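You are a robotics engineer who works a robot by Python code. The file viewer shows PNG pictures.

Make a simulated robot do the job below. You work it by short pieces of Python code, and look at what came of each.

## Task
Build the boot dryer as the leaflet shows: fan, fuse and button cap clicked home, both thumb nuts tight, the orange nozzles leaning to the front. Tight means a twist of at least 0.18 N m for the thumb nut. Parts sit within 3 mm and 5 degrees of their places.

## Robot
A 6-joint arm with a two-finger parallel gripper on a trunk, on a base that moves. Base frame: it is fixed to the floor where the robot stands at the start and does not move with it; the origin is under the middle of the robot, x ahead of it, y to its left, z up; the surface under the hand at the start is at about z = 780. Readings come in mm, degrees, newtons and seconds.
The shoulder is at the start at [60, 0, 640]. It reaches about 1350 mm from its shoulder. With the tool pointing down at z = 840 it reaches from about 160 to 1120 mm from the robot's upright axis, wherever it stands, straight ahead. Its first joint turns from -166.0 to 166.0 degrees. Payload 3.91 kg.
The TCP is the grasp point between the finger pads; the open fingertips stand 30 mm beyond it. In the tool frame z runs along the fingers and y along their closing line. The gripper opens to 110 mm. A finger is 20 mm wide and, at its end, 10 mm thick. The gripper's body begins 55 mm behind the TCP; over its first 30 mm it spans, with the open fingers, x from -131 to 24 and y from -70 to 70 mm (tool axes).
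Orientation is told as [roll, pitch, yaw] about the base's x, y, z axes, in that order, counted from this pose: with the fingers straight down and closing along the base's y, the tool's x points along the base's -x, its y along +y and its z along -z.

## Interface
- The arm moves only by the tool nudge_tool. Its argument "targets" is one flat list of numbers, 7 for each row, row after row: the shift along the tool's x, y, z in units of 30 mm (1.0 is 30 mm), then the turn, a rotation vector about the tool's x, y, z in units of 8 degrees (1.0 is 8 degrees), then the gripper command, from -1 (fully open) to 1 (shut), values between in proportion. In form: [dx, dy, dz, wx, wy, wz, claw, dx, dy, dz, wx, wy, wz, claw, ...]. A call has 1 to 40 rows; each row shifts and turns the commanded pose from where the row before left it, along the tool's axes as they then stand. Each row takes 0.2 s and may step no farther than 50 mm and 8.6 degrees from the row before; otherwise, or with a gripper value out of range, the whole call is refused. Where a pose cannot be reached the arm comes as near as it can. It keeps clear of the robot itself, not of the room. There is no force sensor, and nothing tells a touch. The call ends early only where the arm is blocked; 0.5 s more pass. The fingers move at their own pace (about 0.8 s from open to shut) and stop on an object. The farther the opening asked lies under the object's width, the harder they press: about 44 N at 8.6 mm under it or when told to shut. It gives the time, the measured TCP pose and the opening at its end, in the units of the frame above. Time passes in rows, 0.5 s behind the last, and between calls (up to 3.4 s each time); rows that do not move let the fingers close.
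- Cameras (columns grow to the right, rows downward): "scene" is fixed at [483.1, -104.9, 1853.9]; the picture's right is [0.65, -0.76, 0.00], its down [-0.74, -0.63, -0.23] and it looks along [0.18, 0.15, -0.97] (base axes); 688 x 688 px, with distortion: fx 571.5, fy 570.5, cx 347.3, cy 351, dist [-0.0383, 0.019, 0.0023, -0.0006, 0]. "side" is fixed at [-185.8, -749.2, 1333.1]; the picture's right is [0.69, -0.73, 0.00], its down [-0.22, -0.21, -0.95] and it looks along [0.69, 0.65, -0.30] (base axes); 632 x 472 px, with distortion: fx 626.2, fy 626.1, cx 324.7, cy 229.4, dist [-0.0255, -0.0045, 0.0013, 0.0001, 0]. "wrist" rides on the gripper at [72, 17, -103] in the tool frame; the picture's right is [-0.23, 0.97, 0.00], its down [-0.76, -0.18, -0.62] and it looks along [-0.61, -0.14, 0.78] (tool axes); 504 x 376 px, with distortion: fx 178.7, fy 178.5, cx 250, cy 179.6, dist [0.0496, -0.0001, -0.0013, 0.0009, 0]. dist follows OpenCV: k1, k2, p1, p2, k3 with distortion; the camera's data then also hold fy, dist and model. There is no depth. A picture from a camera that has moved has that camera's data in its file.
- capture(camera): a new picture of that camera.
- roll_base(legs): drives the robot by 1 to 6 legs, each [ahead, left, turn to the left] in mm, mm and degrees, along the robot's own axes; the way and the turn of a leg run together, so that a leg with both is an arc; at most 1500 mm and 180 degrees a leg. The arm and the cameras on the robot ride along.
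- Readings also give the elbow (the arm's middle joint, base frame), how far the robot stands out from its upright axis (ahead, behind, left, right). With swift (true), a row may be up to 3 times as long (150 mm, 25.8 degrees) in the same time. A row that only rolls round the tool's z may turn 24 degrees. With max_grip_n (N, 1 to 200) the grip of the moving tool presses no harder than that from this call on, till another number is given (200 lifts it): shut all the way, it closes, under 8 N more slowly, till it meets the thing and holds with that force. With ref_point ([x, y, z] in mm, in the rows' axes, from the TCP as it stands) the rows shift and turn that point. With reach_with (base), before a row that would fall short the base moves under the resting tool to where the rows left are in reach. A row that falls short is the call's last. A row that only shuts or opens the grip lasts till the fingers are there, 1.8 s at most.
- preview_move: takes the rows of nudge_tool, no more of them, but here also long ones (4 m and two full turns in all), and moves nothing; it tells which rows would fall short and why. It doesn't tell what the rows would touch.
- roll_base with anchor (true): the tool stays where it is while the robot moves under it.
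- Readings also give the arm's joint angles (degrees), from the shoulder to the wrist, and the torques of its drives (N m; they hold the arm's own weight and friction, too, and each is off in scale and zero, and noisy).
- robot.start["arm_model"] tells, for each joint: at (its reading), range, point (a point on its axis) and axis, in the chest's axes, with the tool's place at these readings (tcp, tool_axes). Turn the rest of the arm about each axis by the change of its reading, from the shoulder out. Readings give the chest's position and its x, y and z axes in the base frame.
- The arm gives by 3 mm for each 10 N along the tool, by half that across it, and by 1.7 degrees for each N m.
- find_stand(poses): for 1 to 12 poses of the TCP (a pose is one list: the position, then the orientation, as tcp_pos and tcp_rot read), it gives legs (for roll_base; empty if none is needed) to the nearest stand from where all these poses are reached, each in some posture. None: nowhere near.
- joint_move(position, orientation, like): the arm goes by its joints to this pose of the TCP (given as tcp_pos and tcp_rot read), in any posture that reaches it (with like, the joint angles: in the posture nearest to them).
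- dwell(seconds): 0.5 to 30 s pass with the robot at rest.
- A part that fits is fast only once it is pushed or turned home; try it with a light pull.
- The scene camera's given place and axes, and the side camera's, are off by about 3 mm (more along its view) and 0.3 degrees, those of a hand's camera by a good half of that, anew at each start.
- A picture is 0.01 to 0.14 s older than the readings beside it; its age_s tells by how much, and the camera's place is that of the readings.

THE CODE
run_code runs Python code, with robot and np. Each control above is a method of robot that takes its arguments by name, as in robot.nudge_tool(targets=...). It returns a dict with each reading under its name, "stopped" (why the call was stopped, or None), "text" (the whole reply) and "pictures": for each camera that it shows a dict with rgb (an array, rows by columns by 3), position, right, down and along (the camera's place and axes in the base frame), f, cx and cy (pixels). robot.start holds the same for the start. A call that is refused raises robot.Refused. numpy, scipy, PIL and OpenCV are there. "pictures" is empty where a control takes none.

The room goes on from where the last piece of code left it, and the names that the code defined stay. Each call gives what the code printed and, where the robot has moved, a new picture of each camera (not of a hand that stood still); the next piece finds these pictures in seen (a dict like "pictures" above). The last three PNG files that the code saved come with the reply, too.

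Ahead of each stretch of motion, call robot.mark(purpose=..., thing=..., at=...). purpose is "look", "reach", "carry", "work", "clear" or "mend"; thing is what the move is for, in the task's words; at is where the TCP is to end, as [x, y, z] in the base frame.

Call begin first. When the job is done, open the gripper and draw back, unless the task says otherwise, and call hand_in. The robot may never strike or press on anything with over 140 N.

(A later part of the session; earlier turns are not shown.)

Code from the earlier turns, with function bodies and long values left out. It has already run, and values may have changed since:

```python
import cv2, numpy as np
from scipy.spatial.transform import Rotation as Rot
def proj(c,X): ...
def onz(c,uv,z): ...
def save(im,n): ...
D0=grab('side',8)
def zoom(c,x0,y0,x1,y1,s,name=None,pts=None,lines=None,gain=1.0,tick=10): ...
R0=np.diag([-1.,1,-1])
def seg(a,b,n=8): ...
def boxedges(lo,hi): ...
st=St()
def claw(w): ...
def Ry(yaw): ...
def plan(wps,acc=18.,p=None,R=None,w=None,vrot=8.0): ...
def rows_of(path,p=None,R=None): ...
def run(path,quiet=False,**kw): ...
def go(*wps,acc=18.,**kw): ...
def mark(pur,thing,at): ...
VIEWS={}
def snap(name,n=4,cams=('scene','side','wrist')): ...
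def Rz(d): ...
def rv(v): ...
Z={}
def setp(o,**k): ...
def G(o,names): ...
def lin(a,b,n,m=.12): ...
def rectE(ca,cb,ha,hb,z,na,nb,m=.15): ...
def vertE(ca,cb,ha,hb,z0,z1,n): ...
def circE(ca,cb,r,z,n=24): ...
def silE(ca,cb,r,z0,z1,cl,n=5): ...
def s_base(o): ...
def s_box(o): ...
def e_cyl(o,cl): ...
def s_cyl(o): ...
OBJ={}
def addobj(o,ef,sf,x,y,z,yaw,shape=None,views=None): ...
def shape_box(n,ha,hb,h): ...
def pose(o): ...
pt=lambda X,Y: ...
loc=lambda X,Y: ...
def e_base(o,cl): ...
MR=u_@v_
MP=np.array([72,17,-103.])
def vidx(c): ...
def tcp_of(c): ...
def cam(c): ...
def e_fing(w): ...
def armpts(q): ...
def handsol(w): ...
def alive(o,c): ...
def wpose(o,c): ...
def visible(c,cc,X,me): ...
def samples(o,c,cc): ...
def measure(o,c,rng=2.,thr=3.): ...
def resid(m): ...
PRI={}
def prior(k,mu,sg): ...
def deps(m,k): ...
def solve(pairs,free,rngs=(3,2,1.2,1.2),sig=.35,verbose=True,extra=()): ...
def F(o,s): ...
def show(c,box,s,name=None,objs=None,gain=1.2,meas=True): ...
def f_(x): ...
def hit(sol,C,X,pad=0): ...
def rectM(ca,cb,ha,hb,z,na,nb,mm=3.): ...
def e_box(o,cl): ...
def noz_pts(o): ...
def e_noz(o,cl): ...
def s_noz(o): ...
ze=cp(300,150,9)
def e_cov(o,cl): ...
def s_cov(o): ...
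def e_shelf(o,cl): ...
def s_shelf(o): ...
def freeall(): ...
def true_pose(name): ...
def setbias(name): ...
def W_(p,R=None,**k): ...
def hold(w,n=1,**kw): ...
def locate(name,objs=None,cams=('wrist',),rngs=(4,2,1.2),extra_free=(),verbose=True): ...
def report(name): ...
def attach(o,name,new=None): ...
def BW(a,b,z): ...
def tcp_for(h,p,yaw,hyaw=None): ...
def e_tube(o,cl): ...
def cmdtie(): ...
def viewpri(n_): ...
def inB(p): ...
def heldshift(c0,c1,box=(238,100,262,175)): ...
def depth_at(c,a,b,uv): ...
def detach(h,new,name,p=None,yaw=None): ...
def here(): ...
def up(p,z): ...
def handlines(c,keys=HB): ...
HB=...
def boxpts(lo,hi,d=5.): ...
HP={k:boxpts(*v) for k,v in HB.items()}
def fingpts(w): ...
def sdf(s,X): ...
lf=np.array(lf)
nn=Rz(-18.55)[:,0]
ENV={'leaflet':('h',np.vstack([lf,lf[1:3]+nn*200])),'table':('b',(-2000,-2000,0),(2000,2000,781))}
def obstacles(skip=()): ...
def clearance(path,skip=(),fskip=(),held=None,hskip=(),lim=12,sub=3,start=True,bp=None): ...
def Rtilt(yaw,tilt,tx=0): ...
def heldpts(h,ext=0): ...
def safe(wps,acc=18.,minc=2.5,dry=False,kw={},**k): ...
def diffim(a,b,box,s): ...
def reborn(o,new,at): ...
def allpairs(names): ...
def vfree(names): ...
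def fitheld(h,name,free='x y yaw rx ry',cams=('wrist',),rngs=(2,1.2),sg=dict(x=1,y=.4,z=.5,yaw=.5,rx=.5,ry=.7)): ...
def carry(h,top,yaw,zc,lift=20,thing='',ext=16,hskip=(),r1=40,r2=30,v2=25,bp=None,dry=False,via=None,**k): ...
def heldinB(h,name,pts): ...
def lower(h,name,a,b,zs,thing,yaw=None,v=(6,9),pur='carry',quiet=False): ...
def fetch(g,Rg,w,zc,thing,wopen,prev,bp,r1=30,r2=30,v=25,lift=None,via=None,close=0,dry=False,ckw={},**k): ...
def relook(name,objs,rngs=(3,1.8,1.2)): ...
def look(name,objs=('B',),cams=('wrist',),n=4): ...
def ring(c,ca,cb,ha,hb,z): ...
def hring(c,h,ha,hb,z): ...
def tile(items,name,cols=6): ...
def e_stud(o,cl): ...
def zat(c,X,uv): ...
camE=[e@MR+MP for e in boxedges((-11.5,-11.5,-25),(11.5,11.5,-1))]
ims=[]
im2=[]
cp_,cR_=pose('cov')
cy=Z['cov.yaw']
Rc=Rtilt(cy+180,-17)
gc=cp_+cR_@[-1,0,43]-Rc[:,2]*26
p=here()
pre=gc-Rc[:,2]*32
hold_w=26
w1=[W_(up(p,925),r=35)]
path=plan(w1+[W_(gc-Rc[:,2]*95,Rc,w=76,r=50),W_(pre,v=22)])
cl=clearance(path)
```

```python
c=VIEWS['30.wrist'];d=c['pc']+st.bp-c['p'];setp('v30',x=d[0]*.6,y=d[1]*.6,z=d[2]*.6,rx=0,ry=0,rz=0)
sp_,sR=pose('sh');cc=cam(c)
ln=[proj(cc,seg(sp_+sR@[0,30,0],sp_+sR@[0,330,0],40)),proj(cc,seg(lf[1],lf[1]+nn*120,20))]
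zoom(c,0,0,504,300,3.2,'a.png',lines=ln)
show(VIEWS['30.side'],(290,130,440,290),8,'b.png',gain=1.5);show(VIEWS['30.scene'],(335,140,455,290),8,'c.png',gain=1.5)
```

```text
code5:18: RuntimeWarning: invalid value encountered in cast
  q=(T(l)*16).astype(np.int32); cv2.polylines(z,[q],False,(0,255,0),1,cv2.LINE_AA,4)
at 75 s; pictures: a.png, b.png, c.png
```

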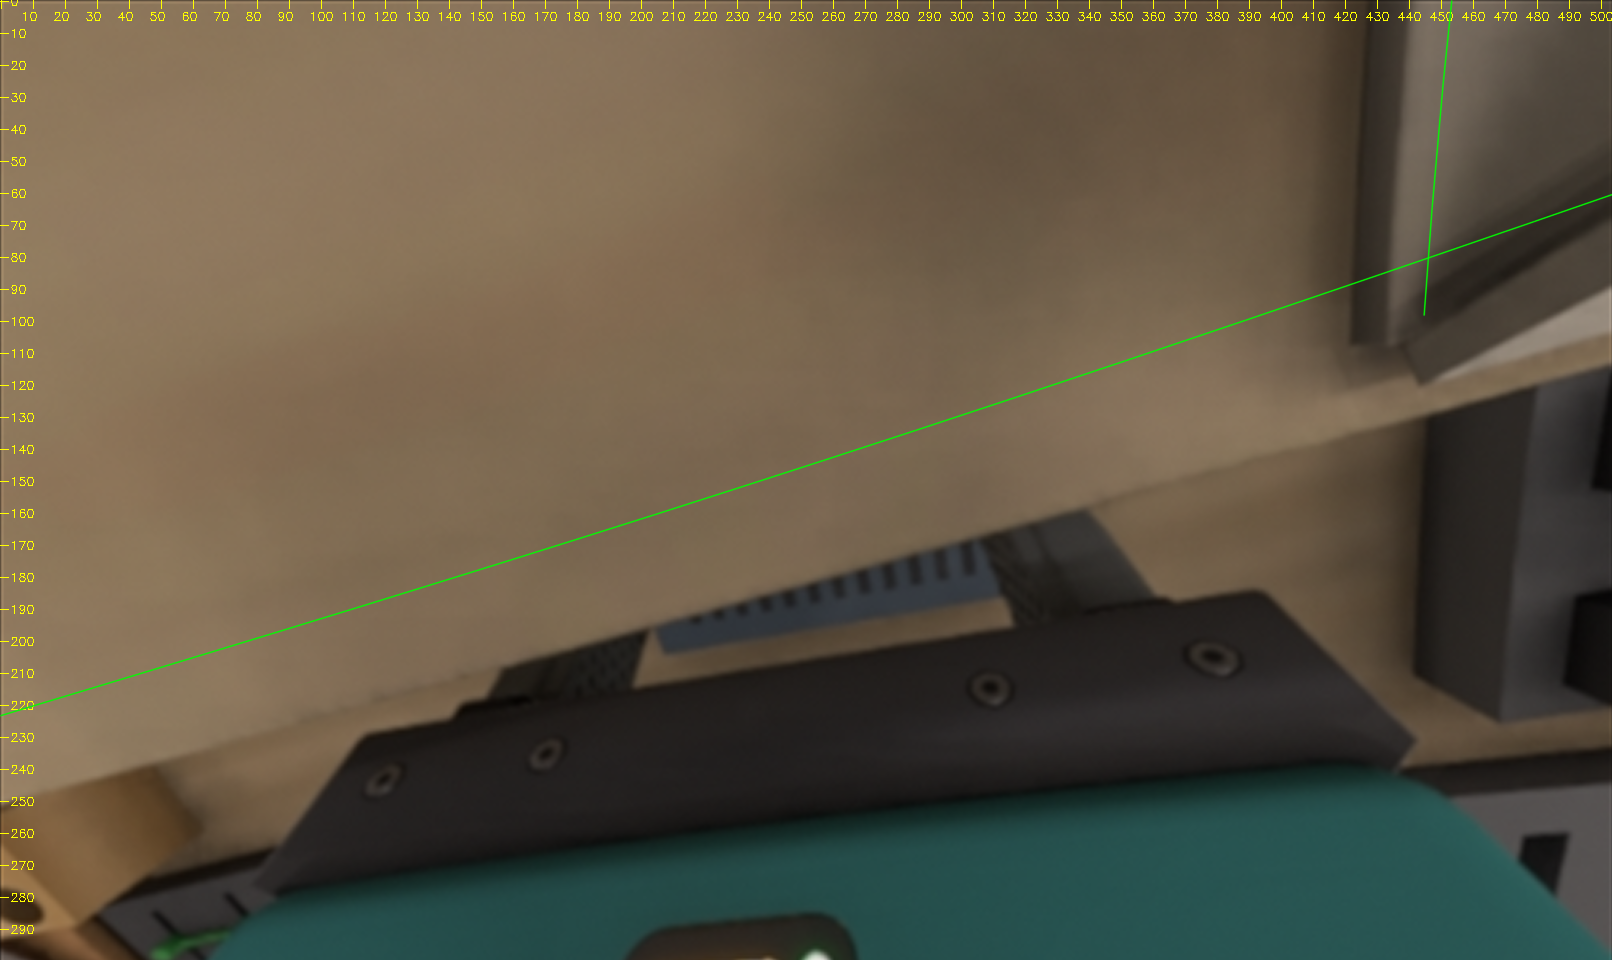

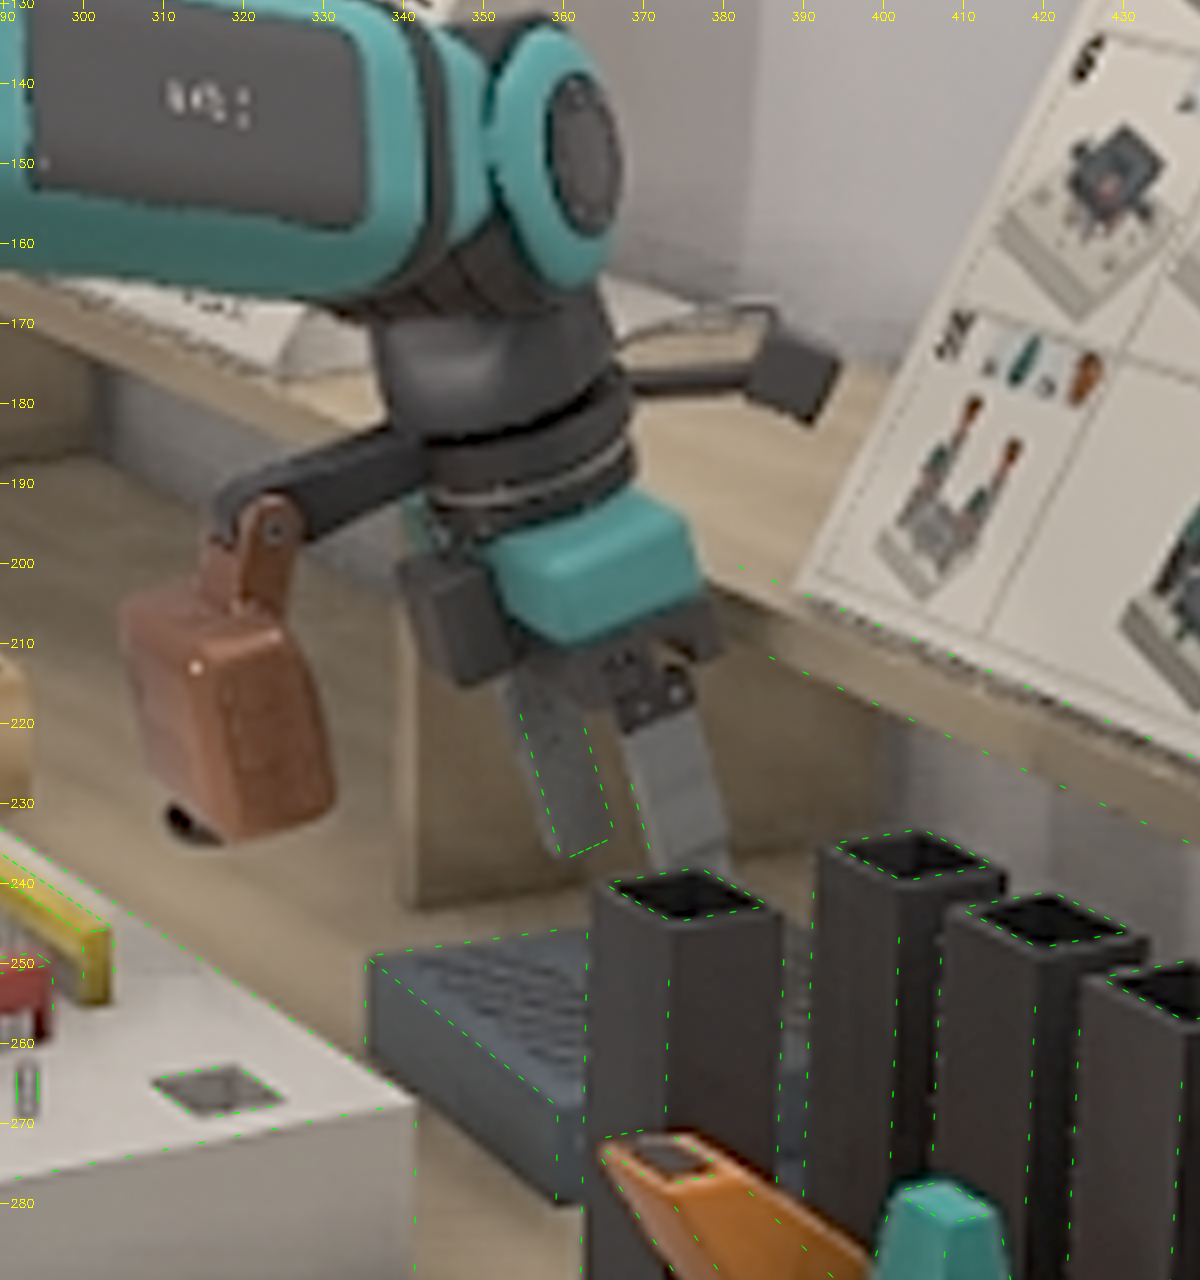

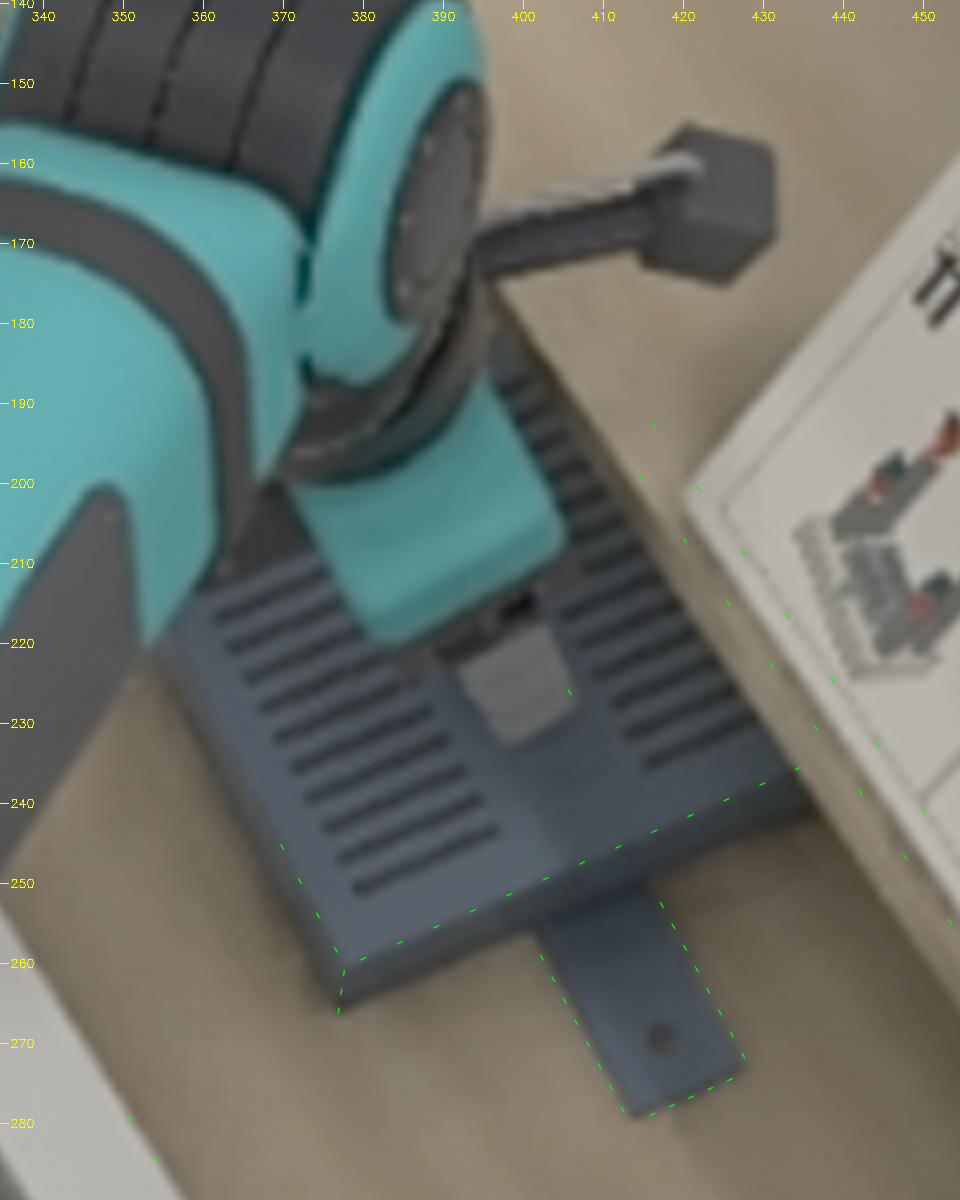

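```python
c=VIEWS['30.wrist'];cc=cam(c);nn=Rz(-18.66)[:,0]
wp=[(0,248.5),(157,208),(203,196),(339,158.5),(446,129),(503,114)]
for z in(944,946,948,950,952):
    print(z,'wrist n',(onz(cc,wp,z)@nn).round(1),'side n',(onz(cam(D0),[ze(0,178),ze(640,437),ze(1260,720)],z)@nn).round(1),'leaflet foot',(onz(cc,[(422,107)],z)[0]@np.c_[nn,Rz(-18.66)[:,1]]).round(1))
print('model',pose('sh')[0]@nn,'handle',pose('cov')[0]@nn, lf[1]@np.c_[nn,Rz(-18.66)[:,1]])
zoom(D0,375,185,435,235,20,'a.png',gain=1.3);zoom(VIEWS['3.scene'],385,160,445,220,16,'b.png',gain=1.3)
```

```text
944 wrist n [849.  847.4 847.  846.7 846.5 846.3] side n [855.3 863.8 854.5] leaflet foot [854.2 400.9]
946 wrist n [849.7 848.1 847.8 847.5 847.3 847.1] side n [851.3 859.8 850.5] leaflet foot [854.7 402.3]
948 wrist n [850.4 848.9 848.5 848.3 848.1 847.8] side n [847.2 855.7 846.4] leaflet foot [855.2 403.7]
950 wrist n [851.1 849.6 849.3 849.  848.9 848.6] side n [843.2 851.7 842.4] leaflet foot [855.7 405.1]
952 wrist n [851.8 850.4 850.1 849.8 849.6 849.4] side n [839.2 847.6 838.4] leaflet foot [856.2 406.5]
model 860.1635609524241 handle 848.483381012936 [856.82301006 403.23861352]
at 75 s; pictures: a.png, b.png
```

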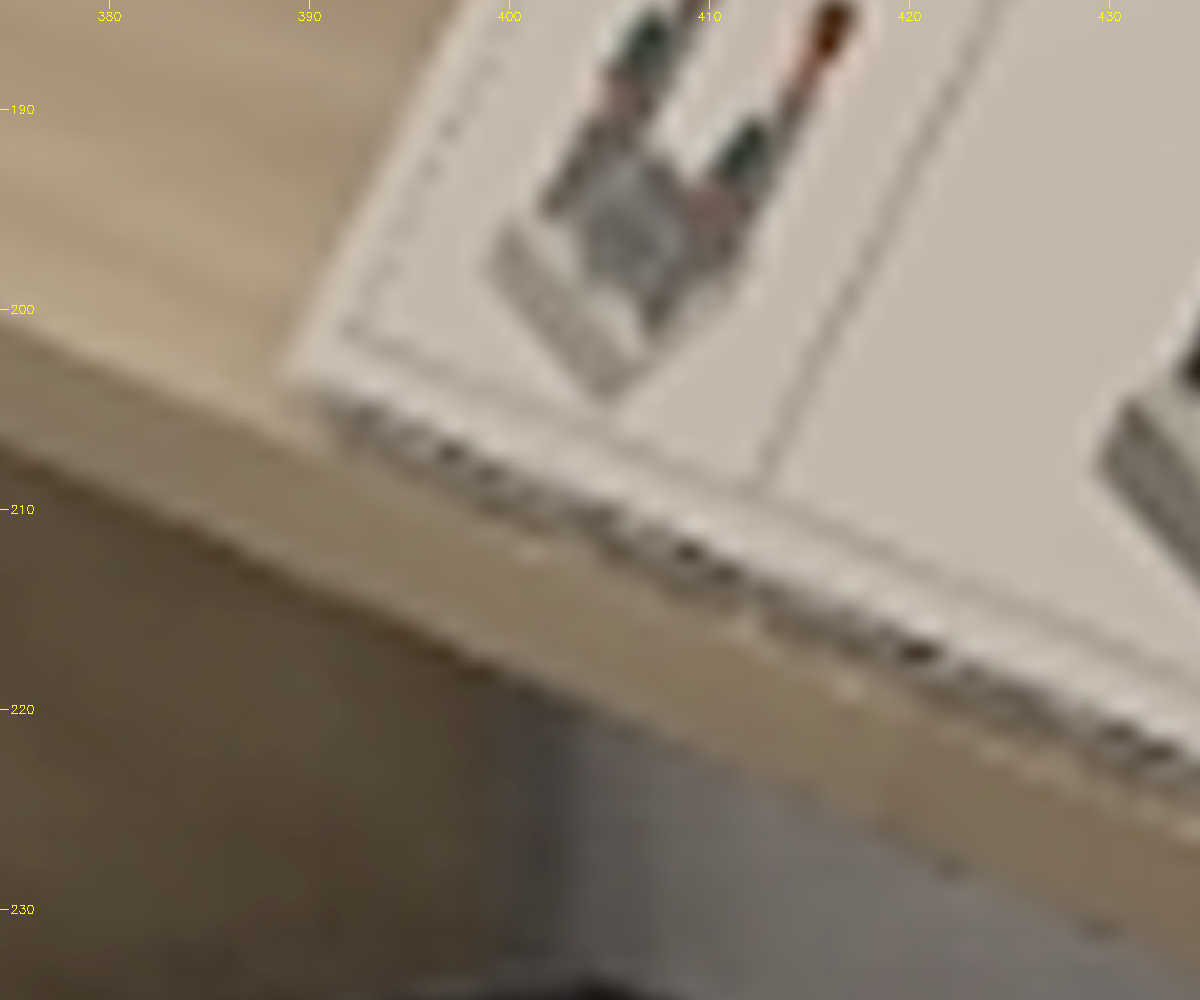

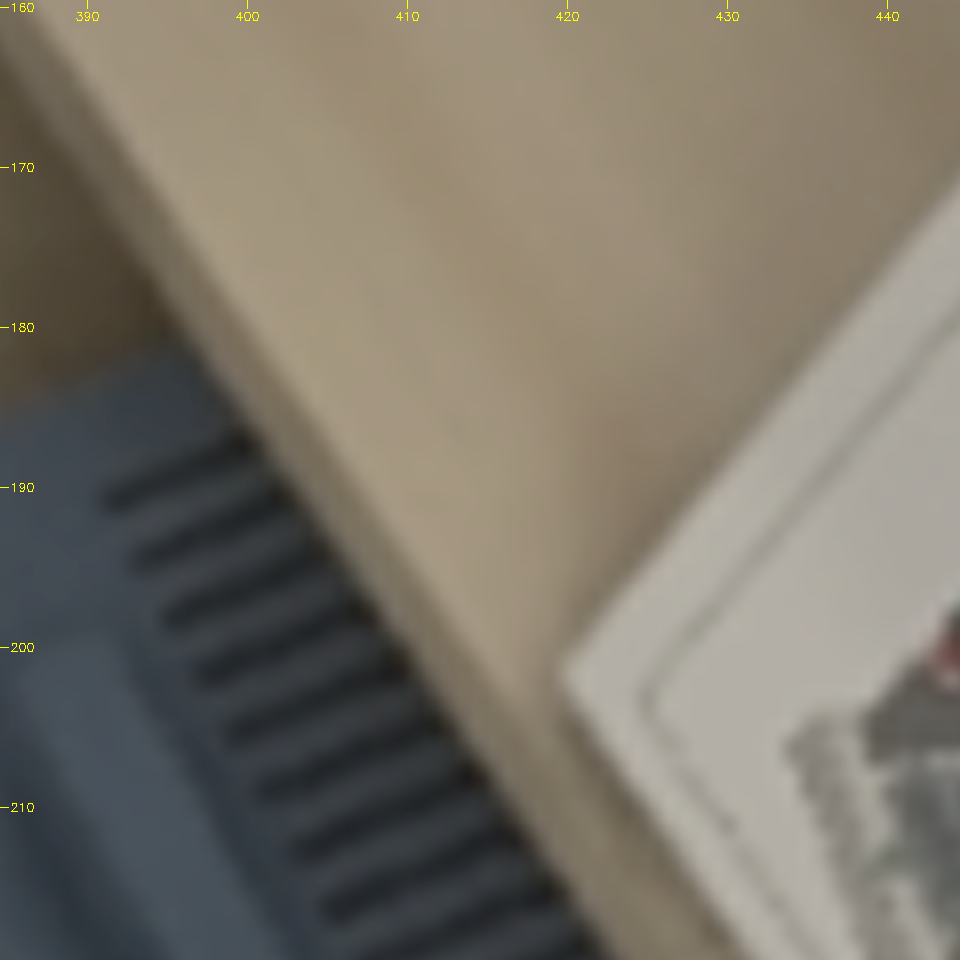

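```python
setp('sh',x=848.2/np.cos(np.radians(18.66)),z=947.3,t=16)
solve([('sh',VIEWS[n_]) for n_ in('30.wrist','3.scene','0.side','28.scene' if '28.scene' in VIEWS else '10.scene','0.wrist','8.wrist','10.wrist')],F('sh','x z yaw t'),rngs=(1.5,1.2))
print(pose('sh')[0]@Rz(Z['sh.yaw'])[:,0])
HB['pod']=((-50,-22,-98),(-24,22,-55));HP['pod']=boxpts(*HB['pod'])
HB['body']=((-24,-52,-100),(24,52,-55));HP['body']=boxpts(*HB['body'],3)
HP['brown']=np.vstack([boxpts((-132,-35,-114),(-87,35,-50)),boxpts((-131,-14,-52),(-95,14,-46))])
print('now',clearance([(tcp_of(VIEWS['30.wrist'])[0],tcp_of(VIEWS['30.wrist'])[1],76)],start=False,sub=1,lim=16,bp=np.zeros(3)))
for th in(17,18.5,20,21.5):
  for zt in(43,45):
    for da in(-1,-4):
      Rg=Rtilt(cy+180,-th);g=cp_+cR_@[da,0,zt]-Rg[:,2]*26
      print(th,zt,da,clearance([(g,Rg,74)],start=False,sub=1,lim=11,bp=np.zeros(3)))
```

```text
{'30.wrist': (2, 1.14), '3.scene': (80, 0.79), '0.side': (116, 0.32), '10.scene': (80, 0.78), '0.wrist': (14, 0.49), '8.wrist': (2, 1.14), '10.wrist': (16, 0.55)}
sh x=894.45(0.11) z=948.27(0.18) yaw=-18.89(0.02) t=13.27(0.20)
846.278307249187
now {('body', 'sh'): (5.2, 0), ('body', 'leaflet'): (14.5, 0), ('fing', 'sh'): (15.9, 0)}
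17 43 -1 {('fing', 'cov'): (4.4, 0), ('body', 'sh'): (4.5, 0), ('flange', 'sh'): (6.8, 0)}
17 43 -4 {('fing', 'cov'): (4.4, 0), ('body', 'sh'): (7.4, 0), ('flange', 'sh'): (8.9, 0)}
17 45 -1 {('body', 'sh'): (4.1, 0), ('fing', 'cov'): (6.4, 0), ('flange', 'sh'): (8.6, 0)}
17 45 -4 {('fing', 'cov'): (6.4, 0), ('body', 'sh'): (6.8, 0), ('flange', 'sh'): (10.3, 0)}
18.5 43 -1 {('fing', 'cov'): (4.1, 0), ('body', 'sh'): (7.3, 0), ('brown', 'B'): (8.5, 0), ('flange', 'sh'): (9.1, 0)}
18.5 43 -4 {('fing', 'cov'): (4.1, 0), ('brown', 'B'): (8.5, 0), ('body', 'sh'): (10.2, 0)}
18.5 45 -1 {('fing', 'cov'): (6.1, 0), ('body', 'sh'): (6.7, 0), ('flange', 'sh'): (10.4, 0), ('brown', 'B'): (10.5, 0)}
18.5 45 -4 {('fing', 'cov'): (6.1, 0), ('body', 'sh'): (9.5, 0), ('brown', 'B'): (10.5, 0)}
20 43 -1 {('fing', 'cov'): (3.9, 0), ('brown', 'B'): (4.7, 0), ('body', 'sh'): (10.2, 0)}
20 43 -4 {('fing', 'cov'): (3.9, 0), ('brown', 'B'): (4.7, 0)}
20 45 -1 {('fing', 'cov'): (5.9, 0), ('brown', 'B'): (6.7, 0), ('body', 'sh'): (9.4, 0)}
20 45 -4 {('fing', 'cov'): (5.9, 0), ('brown', 'B'): (6.7, 0)}
21.5 43 -1 {('brown', 'B'): (0.8, 0), ('fing', 'cov'): (3.7, 0)}
21.5 43 -4 {('brown', 'B'): (0.8, 0), ('fing', 'cov'): (3.7, 0)}
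21.5 45 -1 {('brown', 'B'): (2.8, 0), ('fing', 'cov'): (5.7, 0)}
21.5 45 -4 {('brown', 'B'): (2.8, 0), ('fing', 'cov'): (5.7, 0)}
at 75 s; pictures: none, as the robot has not moved
```

```python
st.bp=np.array([-2.3,0.,1.4]);st.bR=rv((-.2,.06,-.03))
Rc=Rtilt(cy+180,-18.7);gc=cp_+cR_@[-3.5,0,43.5]-Rc[:,2]*26
mark('reach','cover',gc)
safe([W_(gc-Rc[:,2]*22,Rc,v=8,r=5),W_(gc,v=9)])
r=st.last
if np.linalg.norm(np.array(r['tcp_pos'])-gc)<3.5: hold(0)
snap('31');viewpri('31');c=VIEWS['31.wrist'];d=c['pc']+st.bp-c['p'];tcp_of(c);setp('v31',x=d[0]*.6,y=d[1]*.6,z=d[2]*.6)
zoom(VIEWS['31.side'],290,140,440,290,8,'b.png',gain=1.5);show(VIEWS['31.scene'],(335,140,455,290),8,'c.png',gain=1.5)
```

```text
clear {('fing', 'cov'): (4.4, 4), ('body', 'sh'): (5.7, 0), ('brown', 'B'): (8.5, 4), ('flange', 'sh'): (11.8, 4)}
t 76.3 rows 5 tcp [939.5, 167.6, 848.5] [0.0, 18.6, 155.6] w 76.4 err [-2.6 -0.3  1.5] [-0.16  0.15 -0.08] tq [1.36, -62.45, 0.28, -14.94, -0.03, -0.54, 0.11] 
t 77.3 rows 1 tcp [940.1, 168.6, 849.6] [0.1, 18.4, 155.7] w 59.0 err [-2.   0.7  2.6] [-0.16  0.37 -0.01] tq [1.44, -63.71, 0.28, -16.12, 0.04, -0.47, 0.1]
at 77 s; pictures: scene, wrist, side, b.png, c.png
```

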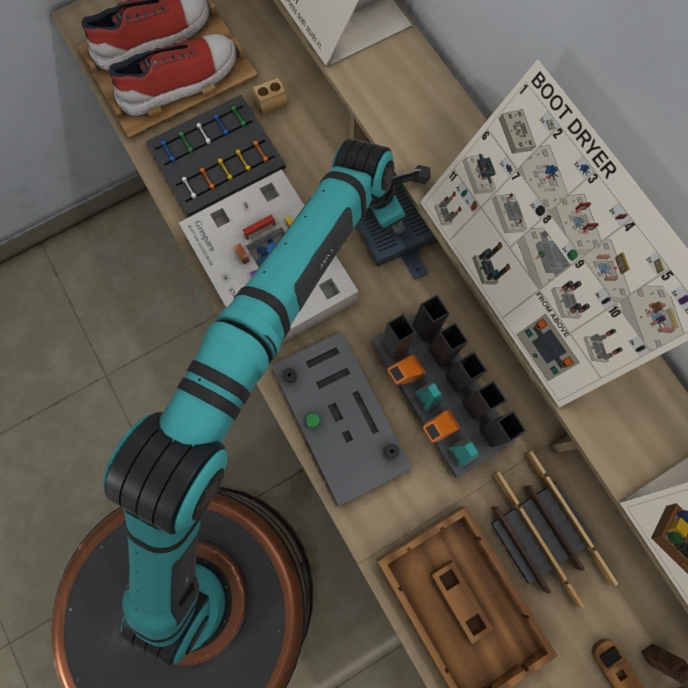

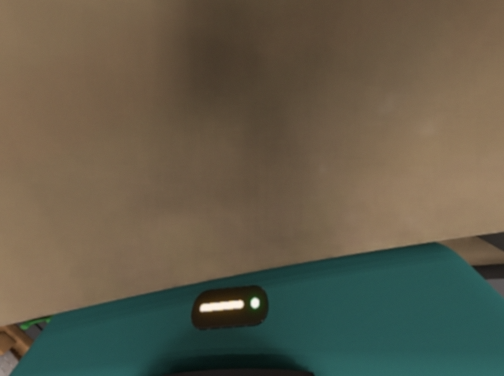

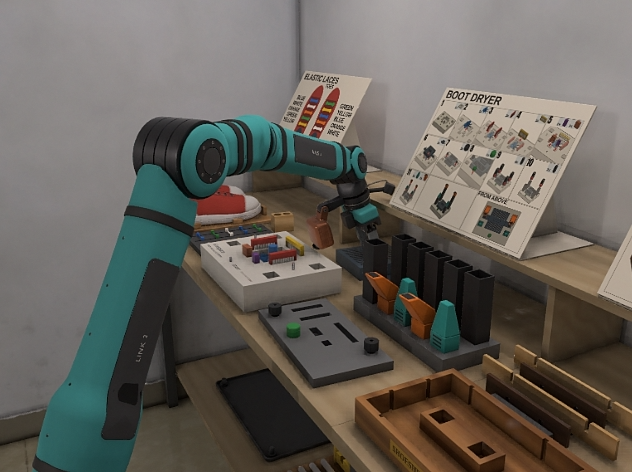

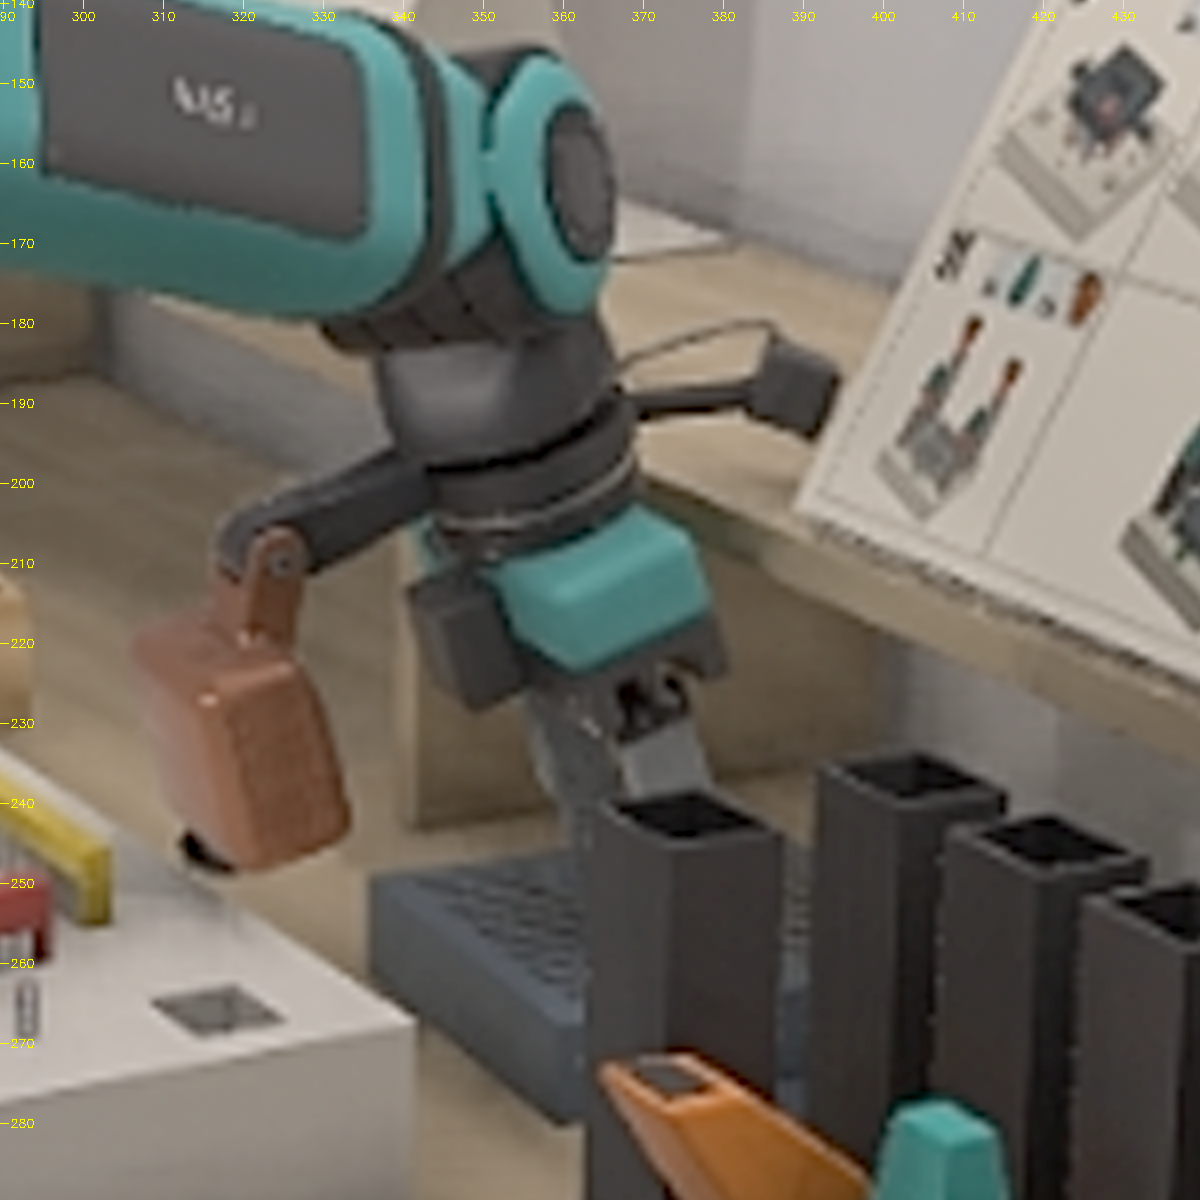

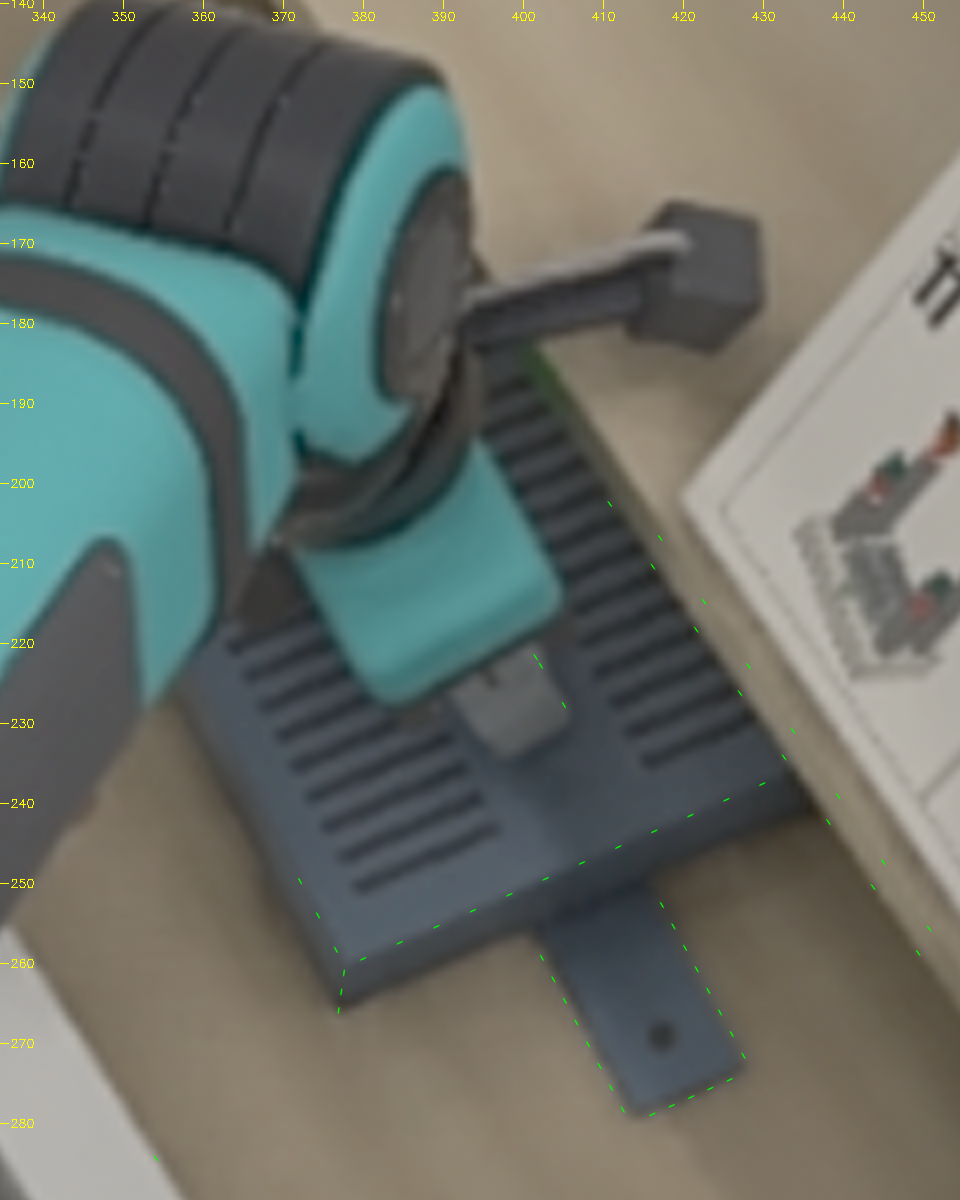

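```python
h=attach('cov','31','cH')
def heldpts(h,ext=0):
    q,Q=pose(h);Pn=[]
    for s in OBJ[h][1](h):
        if s[0]=='b':lo,hi=np.array(s[1],float),np.array(s[2],float)
        elif s[0]=='c':lo,hi=np.array([-s[3],-s[3],s[4]]),np.array([s[3],s[3],s[5]])
        else:lo,hi=s[1].min(0),s[1].max(0)
        if not Pn:lo[2]-=ext
        Pn.append(boxpts(lo,hi))
    return (np.vstack(Pn)@Q.T+q)@R0.T
tp,tR=tcp_for(h,BW(0,0,29),Z['B.yaw']);p=here();ax=-Rc[:,2]
w=[W_(p+ax*25,v=14),W_(p+ax*108,v=32,r=22)];st.bp=np.array([-2.5,.4,1.2])
w+=[W_(up(tp,p[2]+ax[2]*108),tR,r=12,v=40),W_(tp,v=12)]
mark('carry','cover',tp)
safe(w,held=heldpts(h),hskip=('table',),acc=14,minc=3)
c=look('32',['B'],cams=('wrist','side','scene'))
fitheld(h,'32','x y z yaw rx ry',cams=('wrist',),rngs=(4,2,1.2),sg=dict(x=2,y=1,z=1.5,yaw=1,rx=1,ry=2));heldinB(h,'32',[(0,0,0),(0,112,0),(0,-112,0)])
show(c,(0,0,504,230),3.4,'a.png',gain=1.5);show(VIEWS['32.side'],(210,170,350,290),9,'b.png',gain=1.3)
```

```text
cH in hand [ 10.41   0.2  -68.83] 179.98 [ 9.00e-02  1.84e+01 -1.00e-02]
clear {('held', 'hR'): (5.2, 12), ('held', 'fB'): (5.2, 12), ('held', 'hL'): (5.9, 12), ('held', 'fanB'): (7.2, 12), ('held', 'bB'): (7.2, 12), ('held', 'uB'): (9.1, 12), ('body', 'sh'): (10.2, 0), ('brown', 'B'): (10.3, 0), ('held', 'B'): (10.6, 12)}
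t 80.3 rows 13 tcp [717.8, 289.4, 939.3] [0.1, 18.3, 161.0] w 59.0 err [-3.5  1.3  1.4] [-0.17  0.16  0.04] tq [1.34, -43.49, -0.07, -15.11, -0.06, -0.48, 0.25] 
32 true [719.55 288.81 939.51] [  0.18  18.42 160.97] inB [-11.23   0.88  98.01] true-cmd [-1.72  0.74  1.62] true-read [ 1.7 -0.6  0.2] n 85 res 0.15
{'32.wrist': (69, 0.27)}
cH x=9.54(0.06) y=0.07(0.08) z=-68.86(0.18) yaw=180.07(0.05) rx=0.31(0.10) ry=18.09(0.18)
cH in base: [[1.49, 0.61, 29.67], [1.22, 112.61, 29.87], [1.76, -111.39, 29.46]] rot [ 0.1  -0.33  0.14]
at 80 s; pictures: scene, wrist, side, a.png, b.png
```

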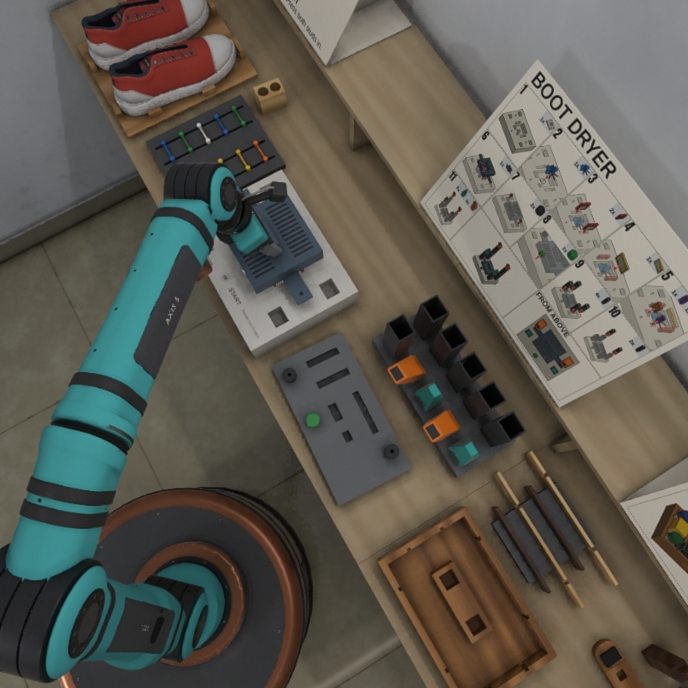

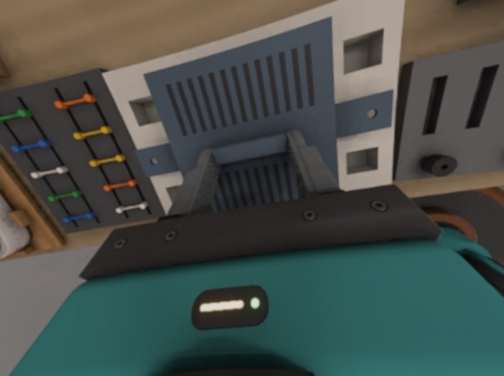

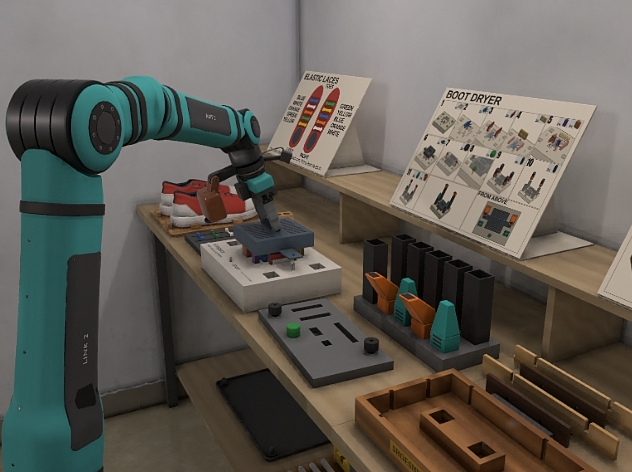

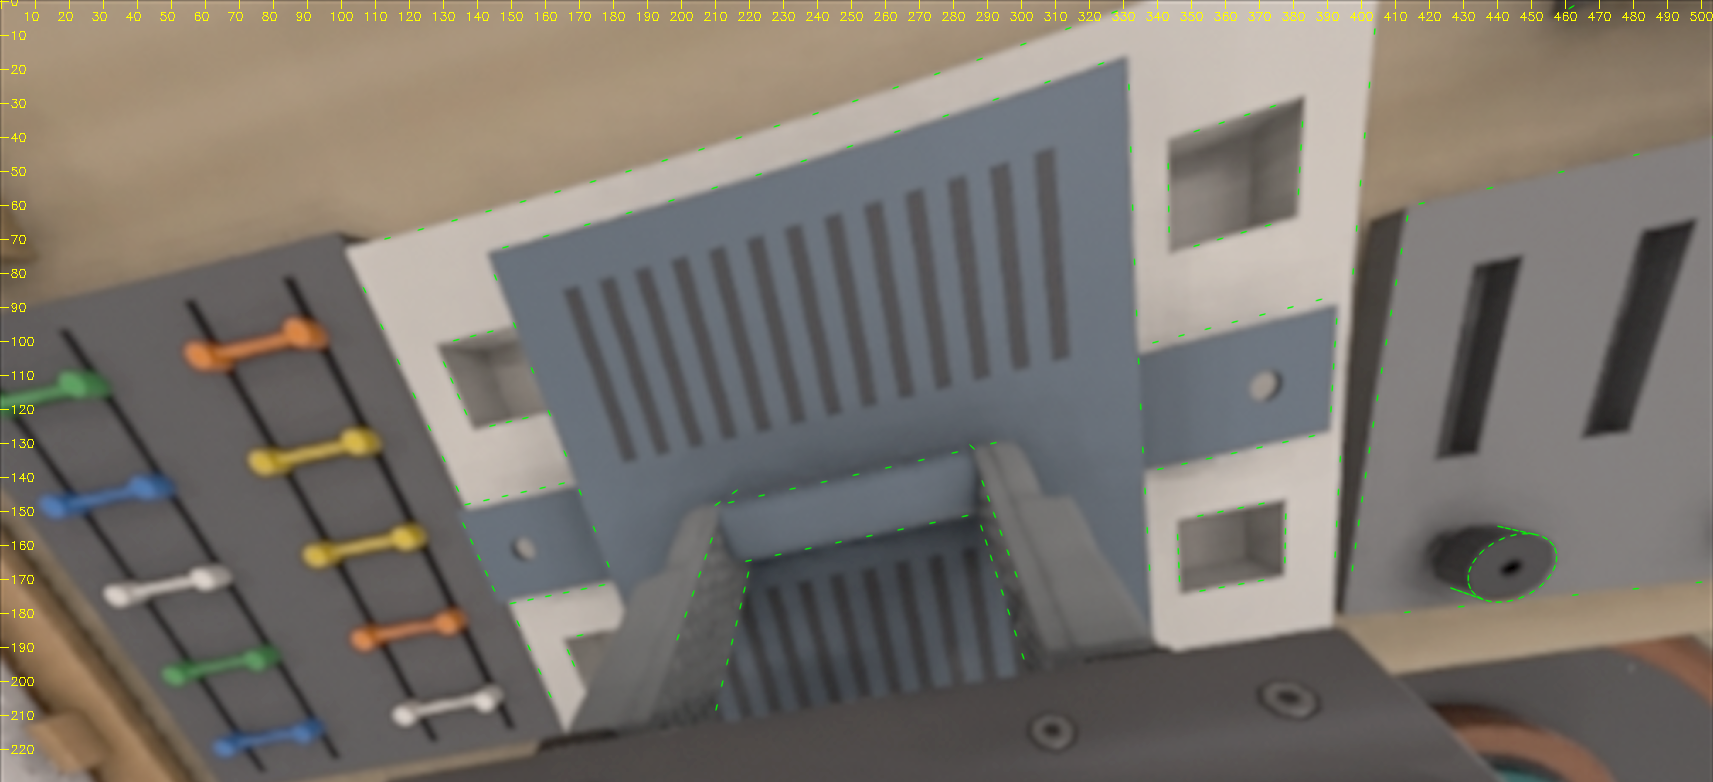

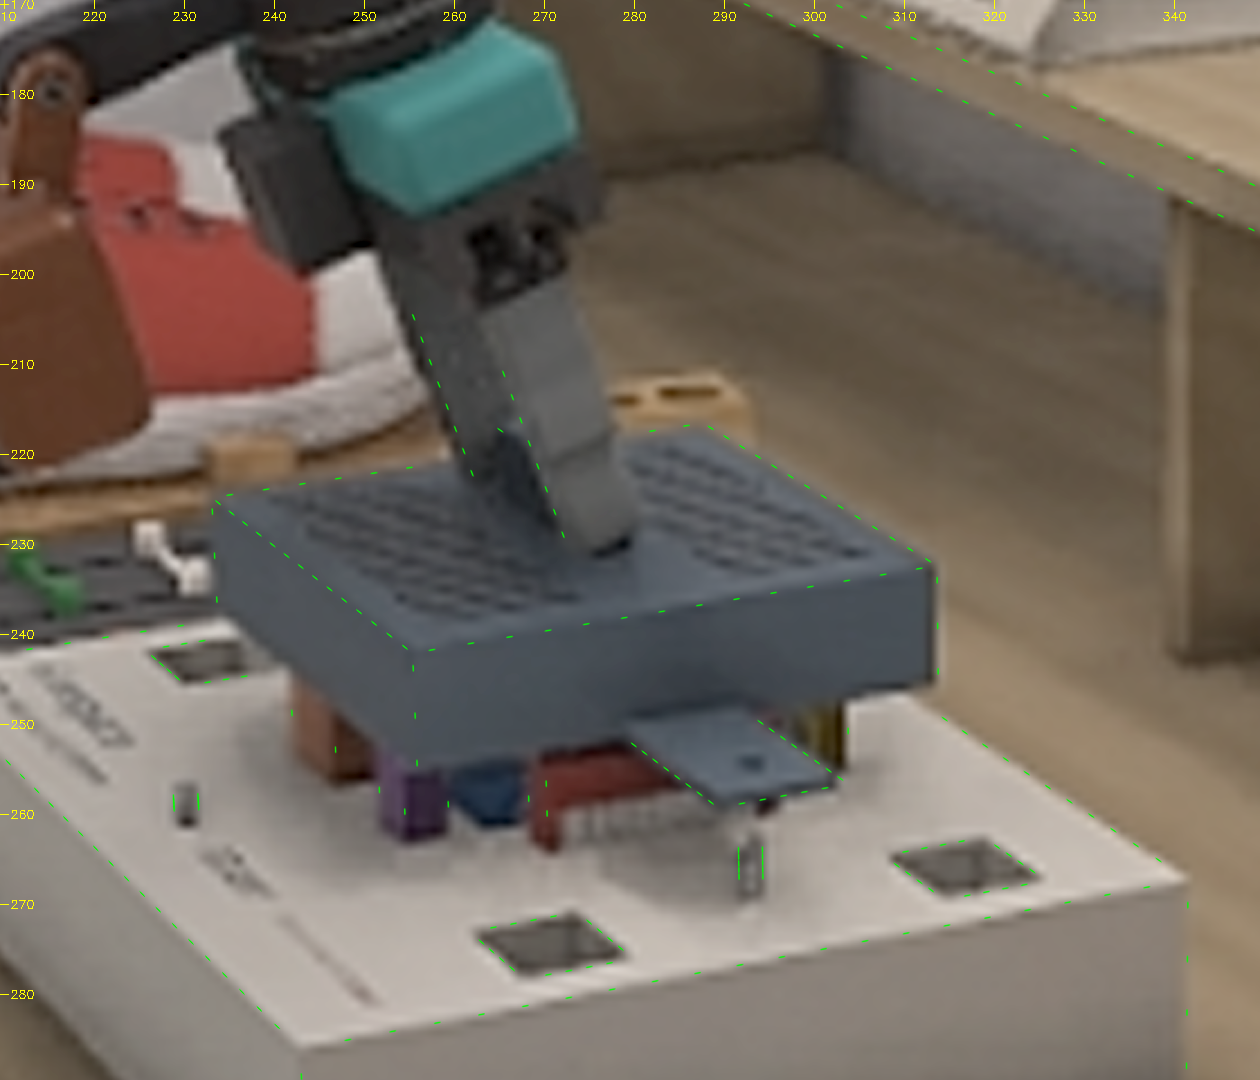

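```python
_ec=e_cov
def e_cov2(o,cl):
    hy,hr,et=G('cov','hy hr et');return _ec(o,cl)+circE(0,hy,hr,et,14)+circE(0,-hy,hr,et,14)
OBJ['cH']=(e_cov2,s_cov);setp('cov',ea=16,eb=128,et=3,hr=3.7)
for k in list(PRI):
    if k.startswith('cH.'):del PRI[k]
prior('cH.z',Z['cH.z'],1.)
pr=[('cH',VIEWS['32.'+k]) for k in('wrist','side','scene')]+[(o,VIEWS['32.wrist']) for o in('B','T1','nA','fin')]+[('fin',VIEWS['32.side'])]
solve(pr,F('cH','x y z yaw rx ry')+F('cov','ha hb ea eb et hy hr kh ka')+F('v32','x y z rx ry rz'),rngs=(2.5,1.5,1.2))
heldinB(h,'32',[(0,0,0),(0,112,0),(0,-112,0)])
c=VIEWS['32.wrist'];a=show(c,(330,80,400,150),12,gain=1.3);b=show(c,(120,125,190,195),12,gain=1.3);save(np.hstack([a,b]),'a.png')
```

```text
{'32.wrist': (265, 0.16), '32.side': (93, 0.42), '32.scene': (68, 0.2)}
cH x=10.01(0.08) y=-0.16(0.09) z=-68.67(0.19) yaw=180.00(0.03) rx=0.15(0.08) ry=18.40(0.17)
cov ha=70.84(0.10) hb=70.96(0.14) ea=15.99(0.07) eb=128.60(0.19) et=2.40(0.25) hy=111.76(0.16) hr=2.89(0.07) kh=53.09(0.97) ka=6.60(0.09)
v32 x=1.88(0.12) y=-0.21(0.15) z=0.39(0.09) rx=-0.25(0.05) ry=-0.02(0.05) rz=-0.08(0.02)
cH in base: [[0.95, 1.06, 29.88], [0.92, 113.06, 29.54], [0.99, -110.94, 30.23]] rot [-0.18  0.    0.02]
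at 80 s; pictures: a.png
```

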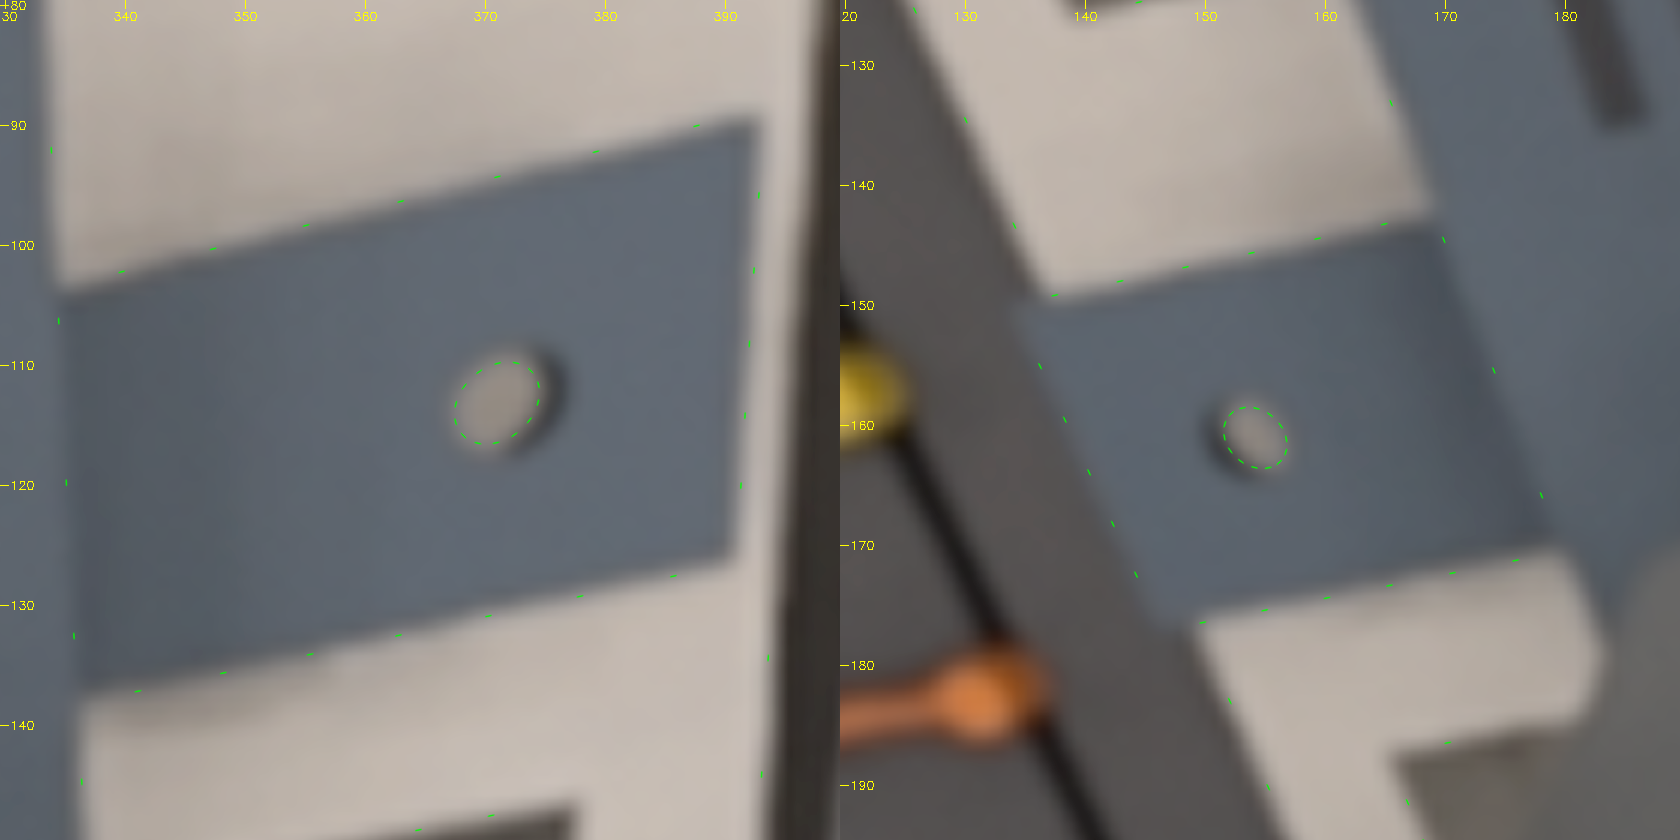

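```python
OBJ['cH']=(e_cov,s_cov)
lower(h,'32',0.,0.,[20,10.5],'cover',v=(6,4))
c=look('33',['B','T1','nA']);fitheld(h,'33','x y z yaw rx ry',sg=dict(x=.5,y=.5,z=.5,yaw=.5,rx=.5,ry=1));heldinB(h,'33',[(0,0,0),(0,112,0),(0,-112,0)])
q=inB(wpose(h,c)[0])
if q[2]<12.3 and abs(np.degrees(Rot.from_matrix(pose('B')[1].T@wpose(h,c)[1]).as_rotvec())).max()<.8:
    mark('carry','cover',here()+[0,0,-11]);go(W_(here()+[0,0,-12.7],v=7))
    c=look('34',['B','T1','nA'],cams=('wrist','side'));fitheld(h,'34','x y z yaw rx ry',sg=dict(x=.5,y=.5,z=.5,yaw=.5,rx=.5,ry=1));heldinB(h,'34',[(0,0,0),(0,112,0),(0,-112,0)])
show(c,(100,0,420,230),5,'a.png',gain=1.3)
```

```text
bias [-1.59  1.12  1.8 ] [-0.42  0.13 -0.04]
t 81.7 rows 5 tcp [717.0, 288.1, 919.4] [0.2, 18.3, 160.9] w 59.0 err [-3.   0.9  0.9] [-0.43  0.24 -0.08] tq [0.69, -43.18, 0.46, -16.27, 0.17, -0.38, 0.02] 
33 true [717.77 288.45 920.58] [  0.32  18.41 160.91] inB [-1.279e+01 -3.000e-02  7.908e+01] true-cmd [-2.18  1.28  2.07] true-read [0.8 0.3 1.2] n 145 res 0.18
{'33.wrist': (85, 0.12)}
cH x=10.03(0.05) y=-0.12(0.07) z=-68.71(0.11) yaw=179.99(0.04) rx=0.11(0.08) ry=18.43(0.11)
cH in base: [[-0.61, -0.3, 10.72], [-0.48, 111.7, 10.34], [-0.75, -112.3, 11.1]] rot [-0.19  0.03 -0.07]
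t 82.5 rows 3 tcp [715.4, 287.4, 909.8] [0.1, 18.5, 160.9] w 59.0 err [-4.6  0.2  4. ] [-0.4   0.02 -0.05] tq [0.74, -36.71, 0.22, -12.03, 0.61, 0.44, 0.34] 
34 true [717.78 288.44 910.2 ] [  0.23  18.56 160.89] inB [-1.278e+01 -4.000e-02  6.870e+01] true-cmd [-2.17  1.27  4.39] true-read [2.4 1.  0.4] n 138 res 0.21
{'34.wrist': (78, 0.14)}
cH x=9.98(0.05) y=-0.10(0.07) z=-68.74(0.13) yaw=179.99(0.04) rx=0.11(0.09) ry=18.33(0.12)
cH in base: [[-0.36, -0.22, 0.37], [-0.23, 111.78, 0.15], [-0.49, -112.22, 0.58]] rot [-0.11 -0.22 -0.06]
at 82 s; pictures: scene, wrist, side, a.png
```

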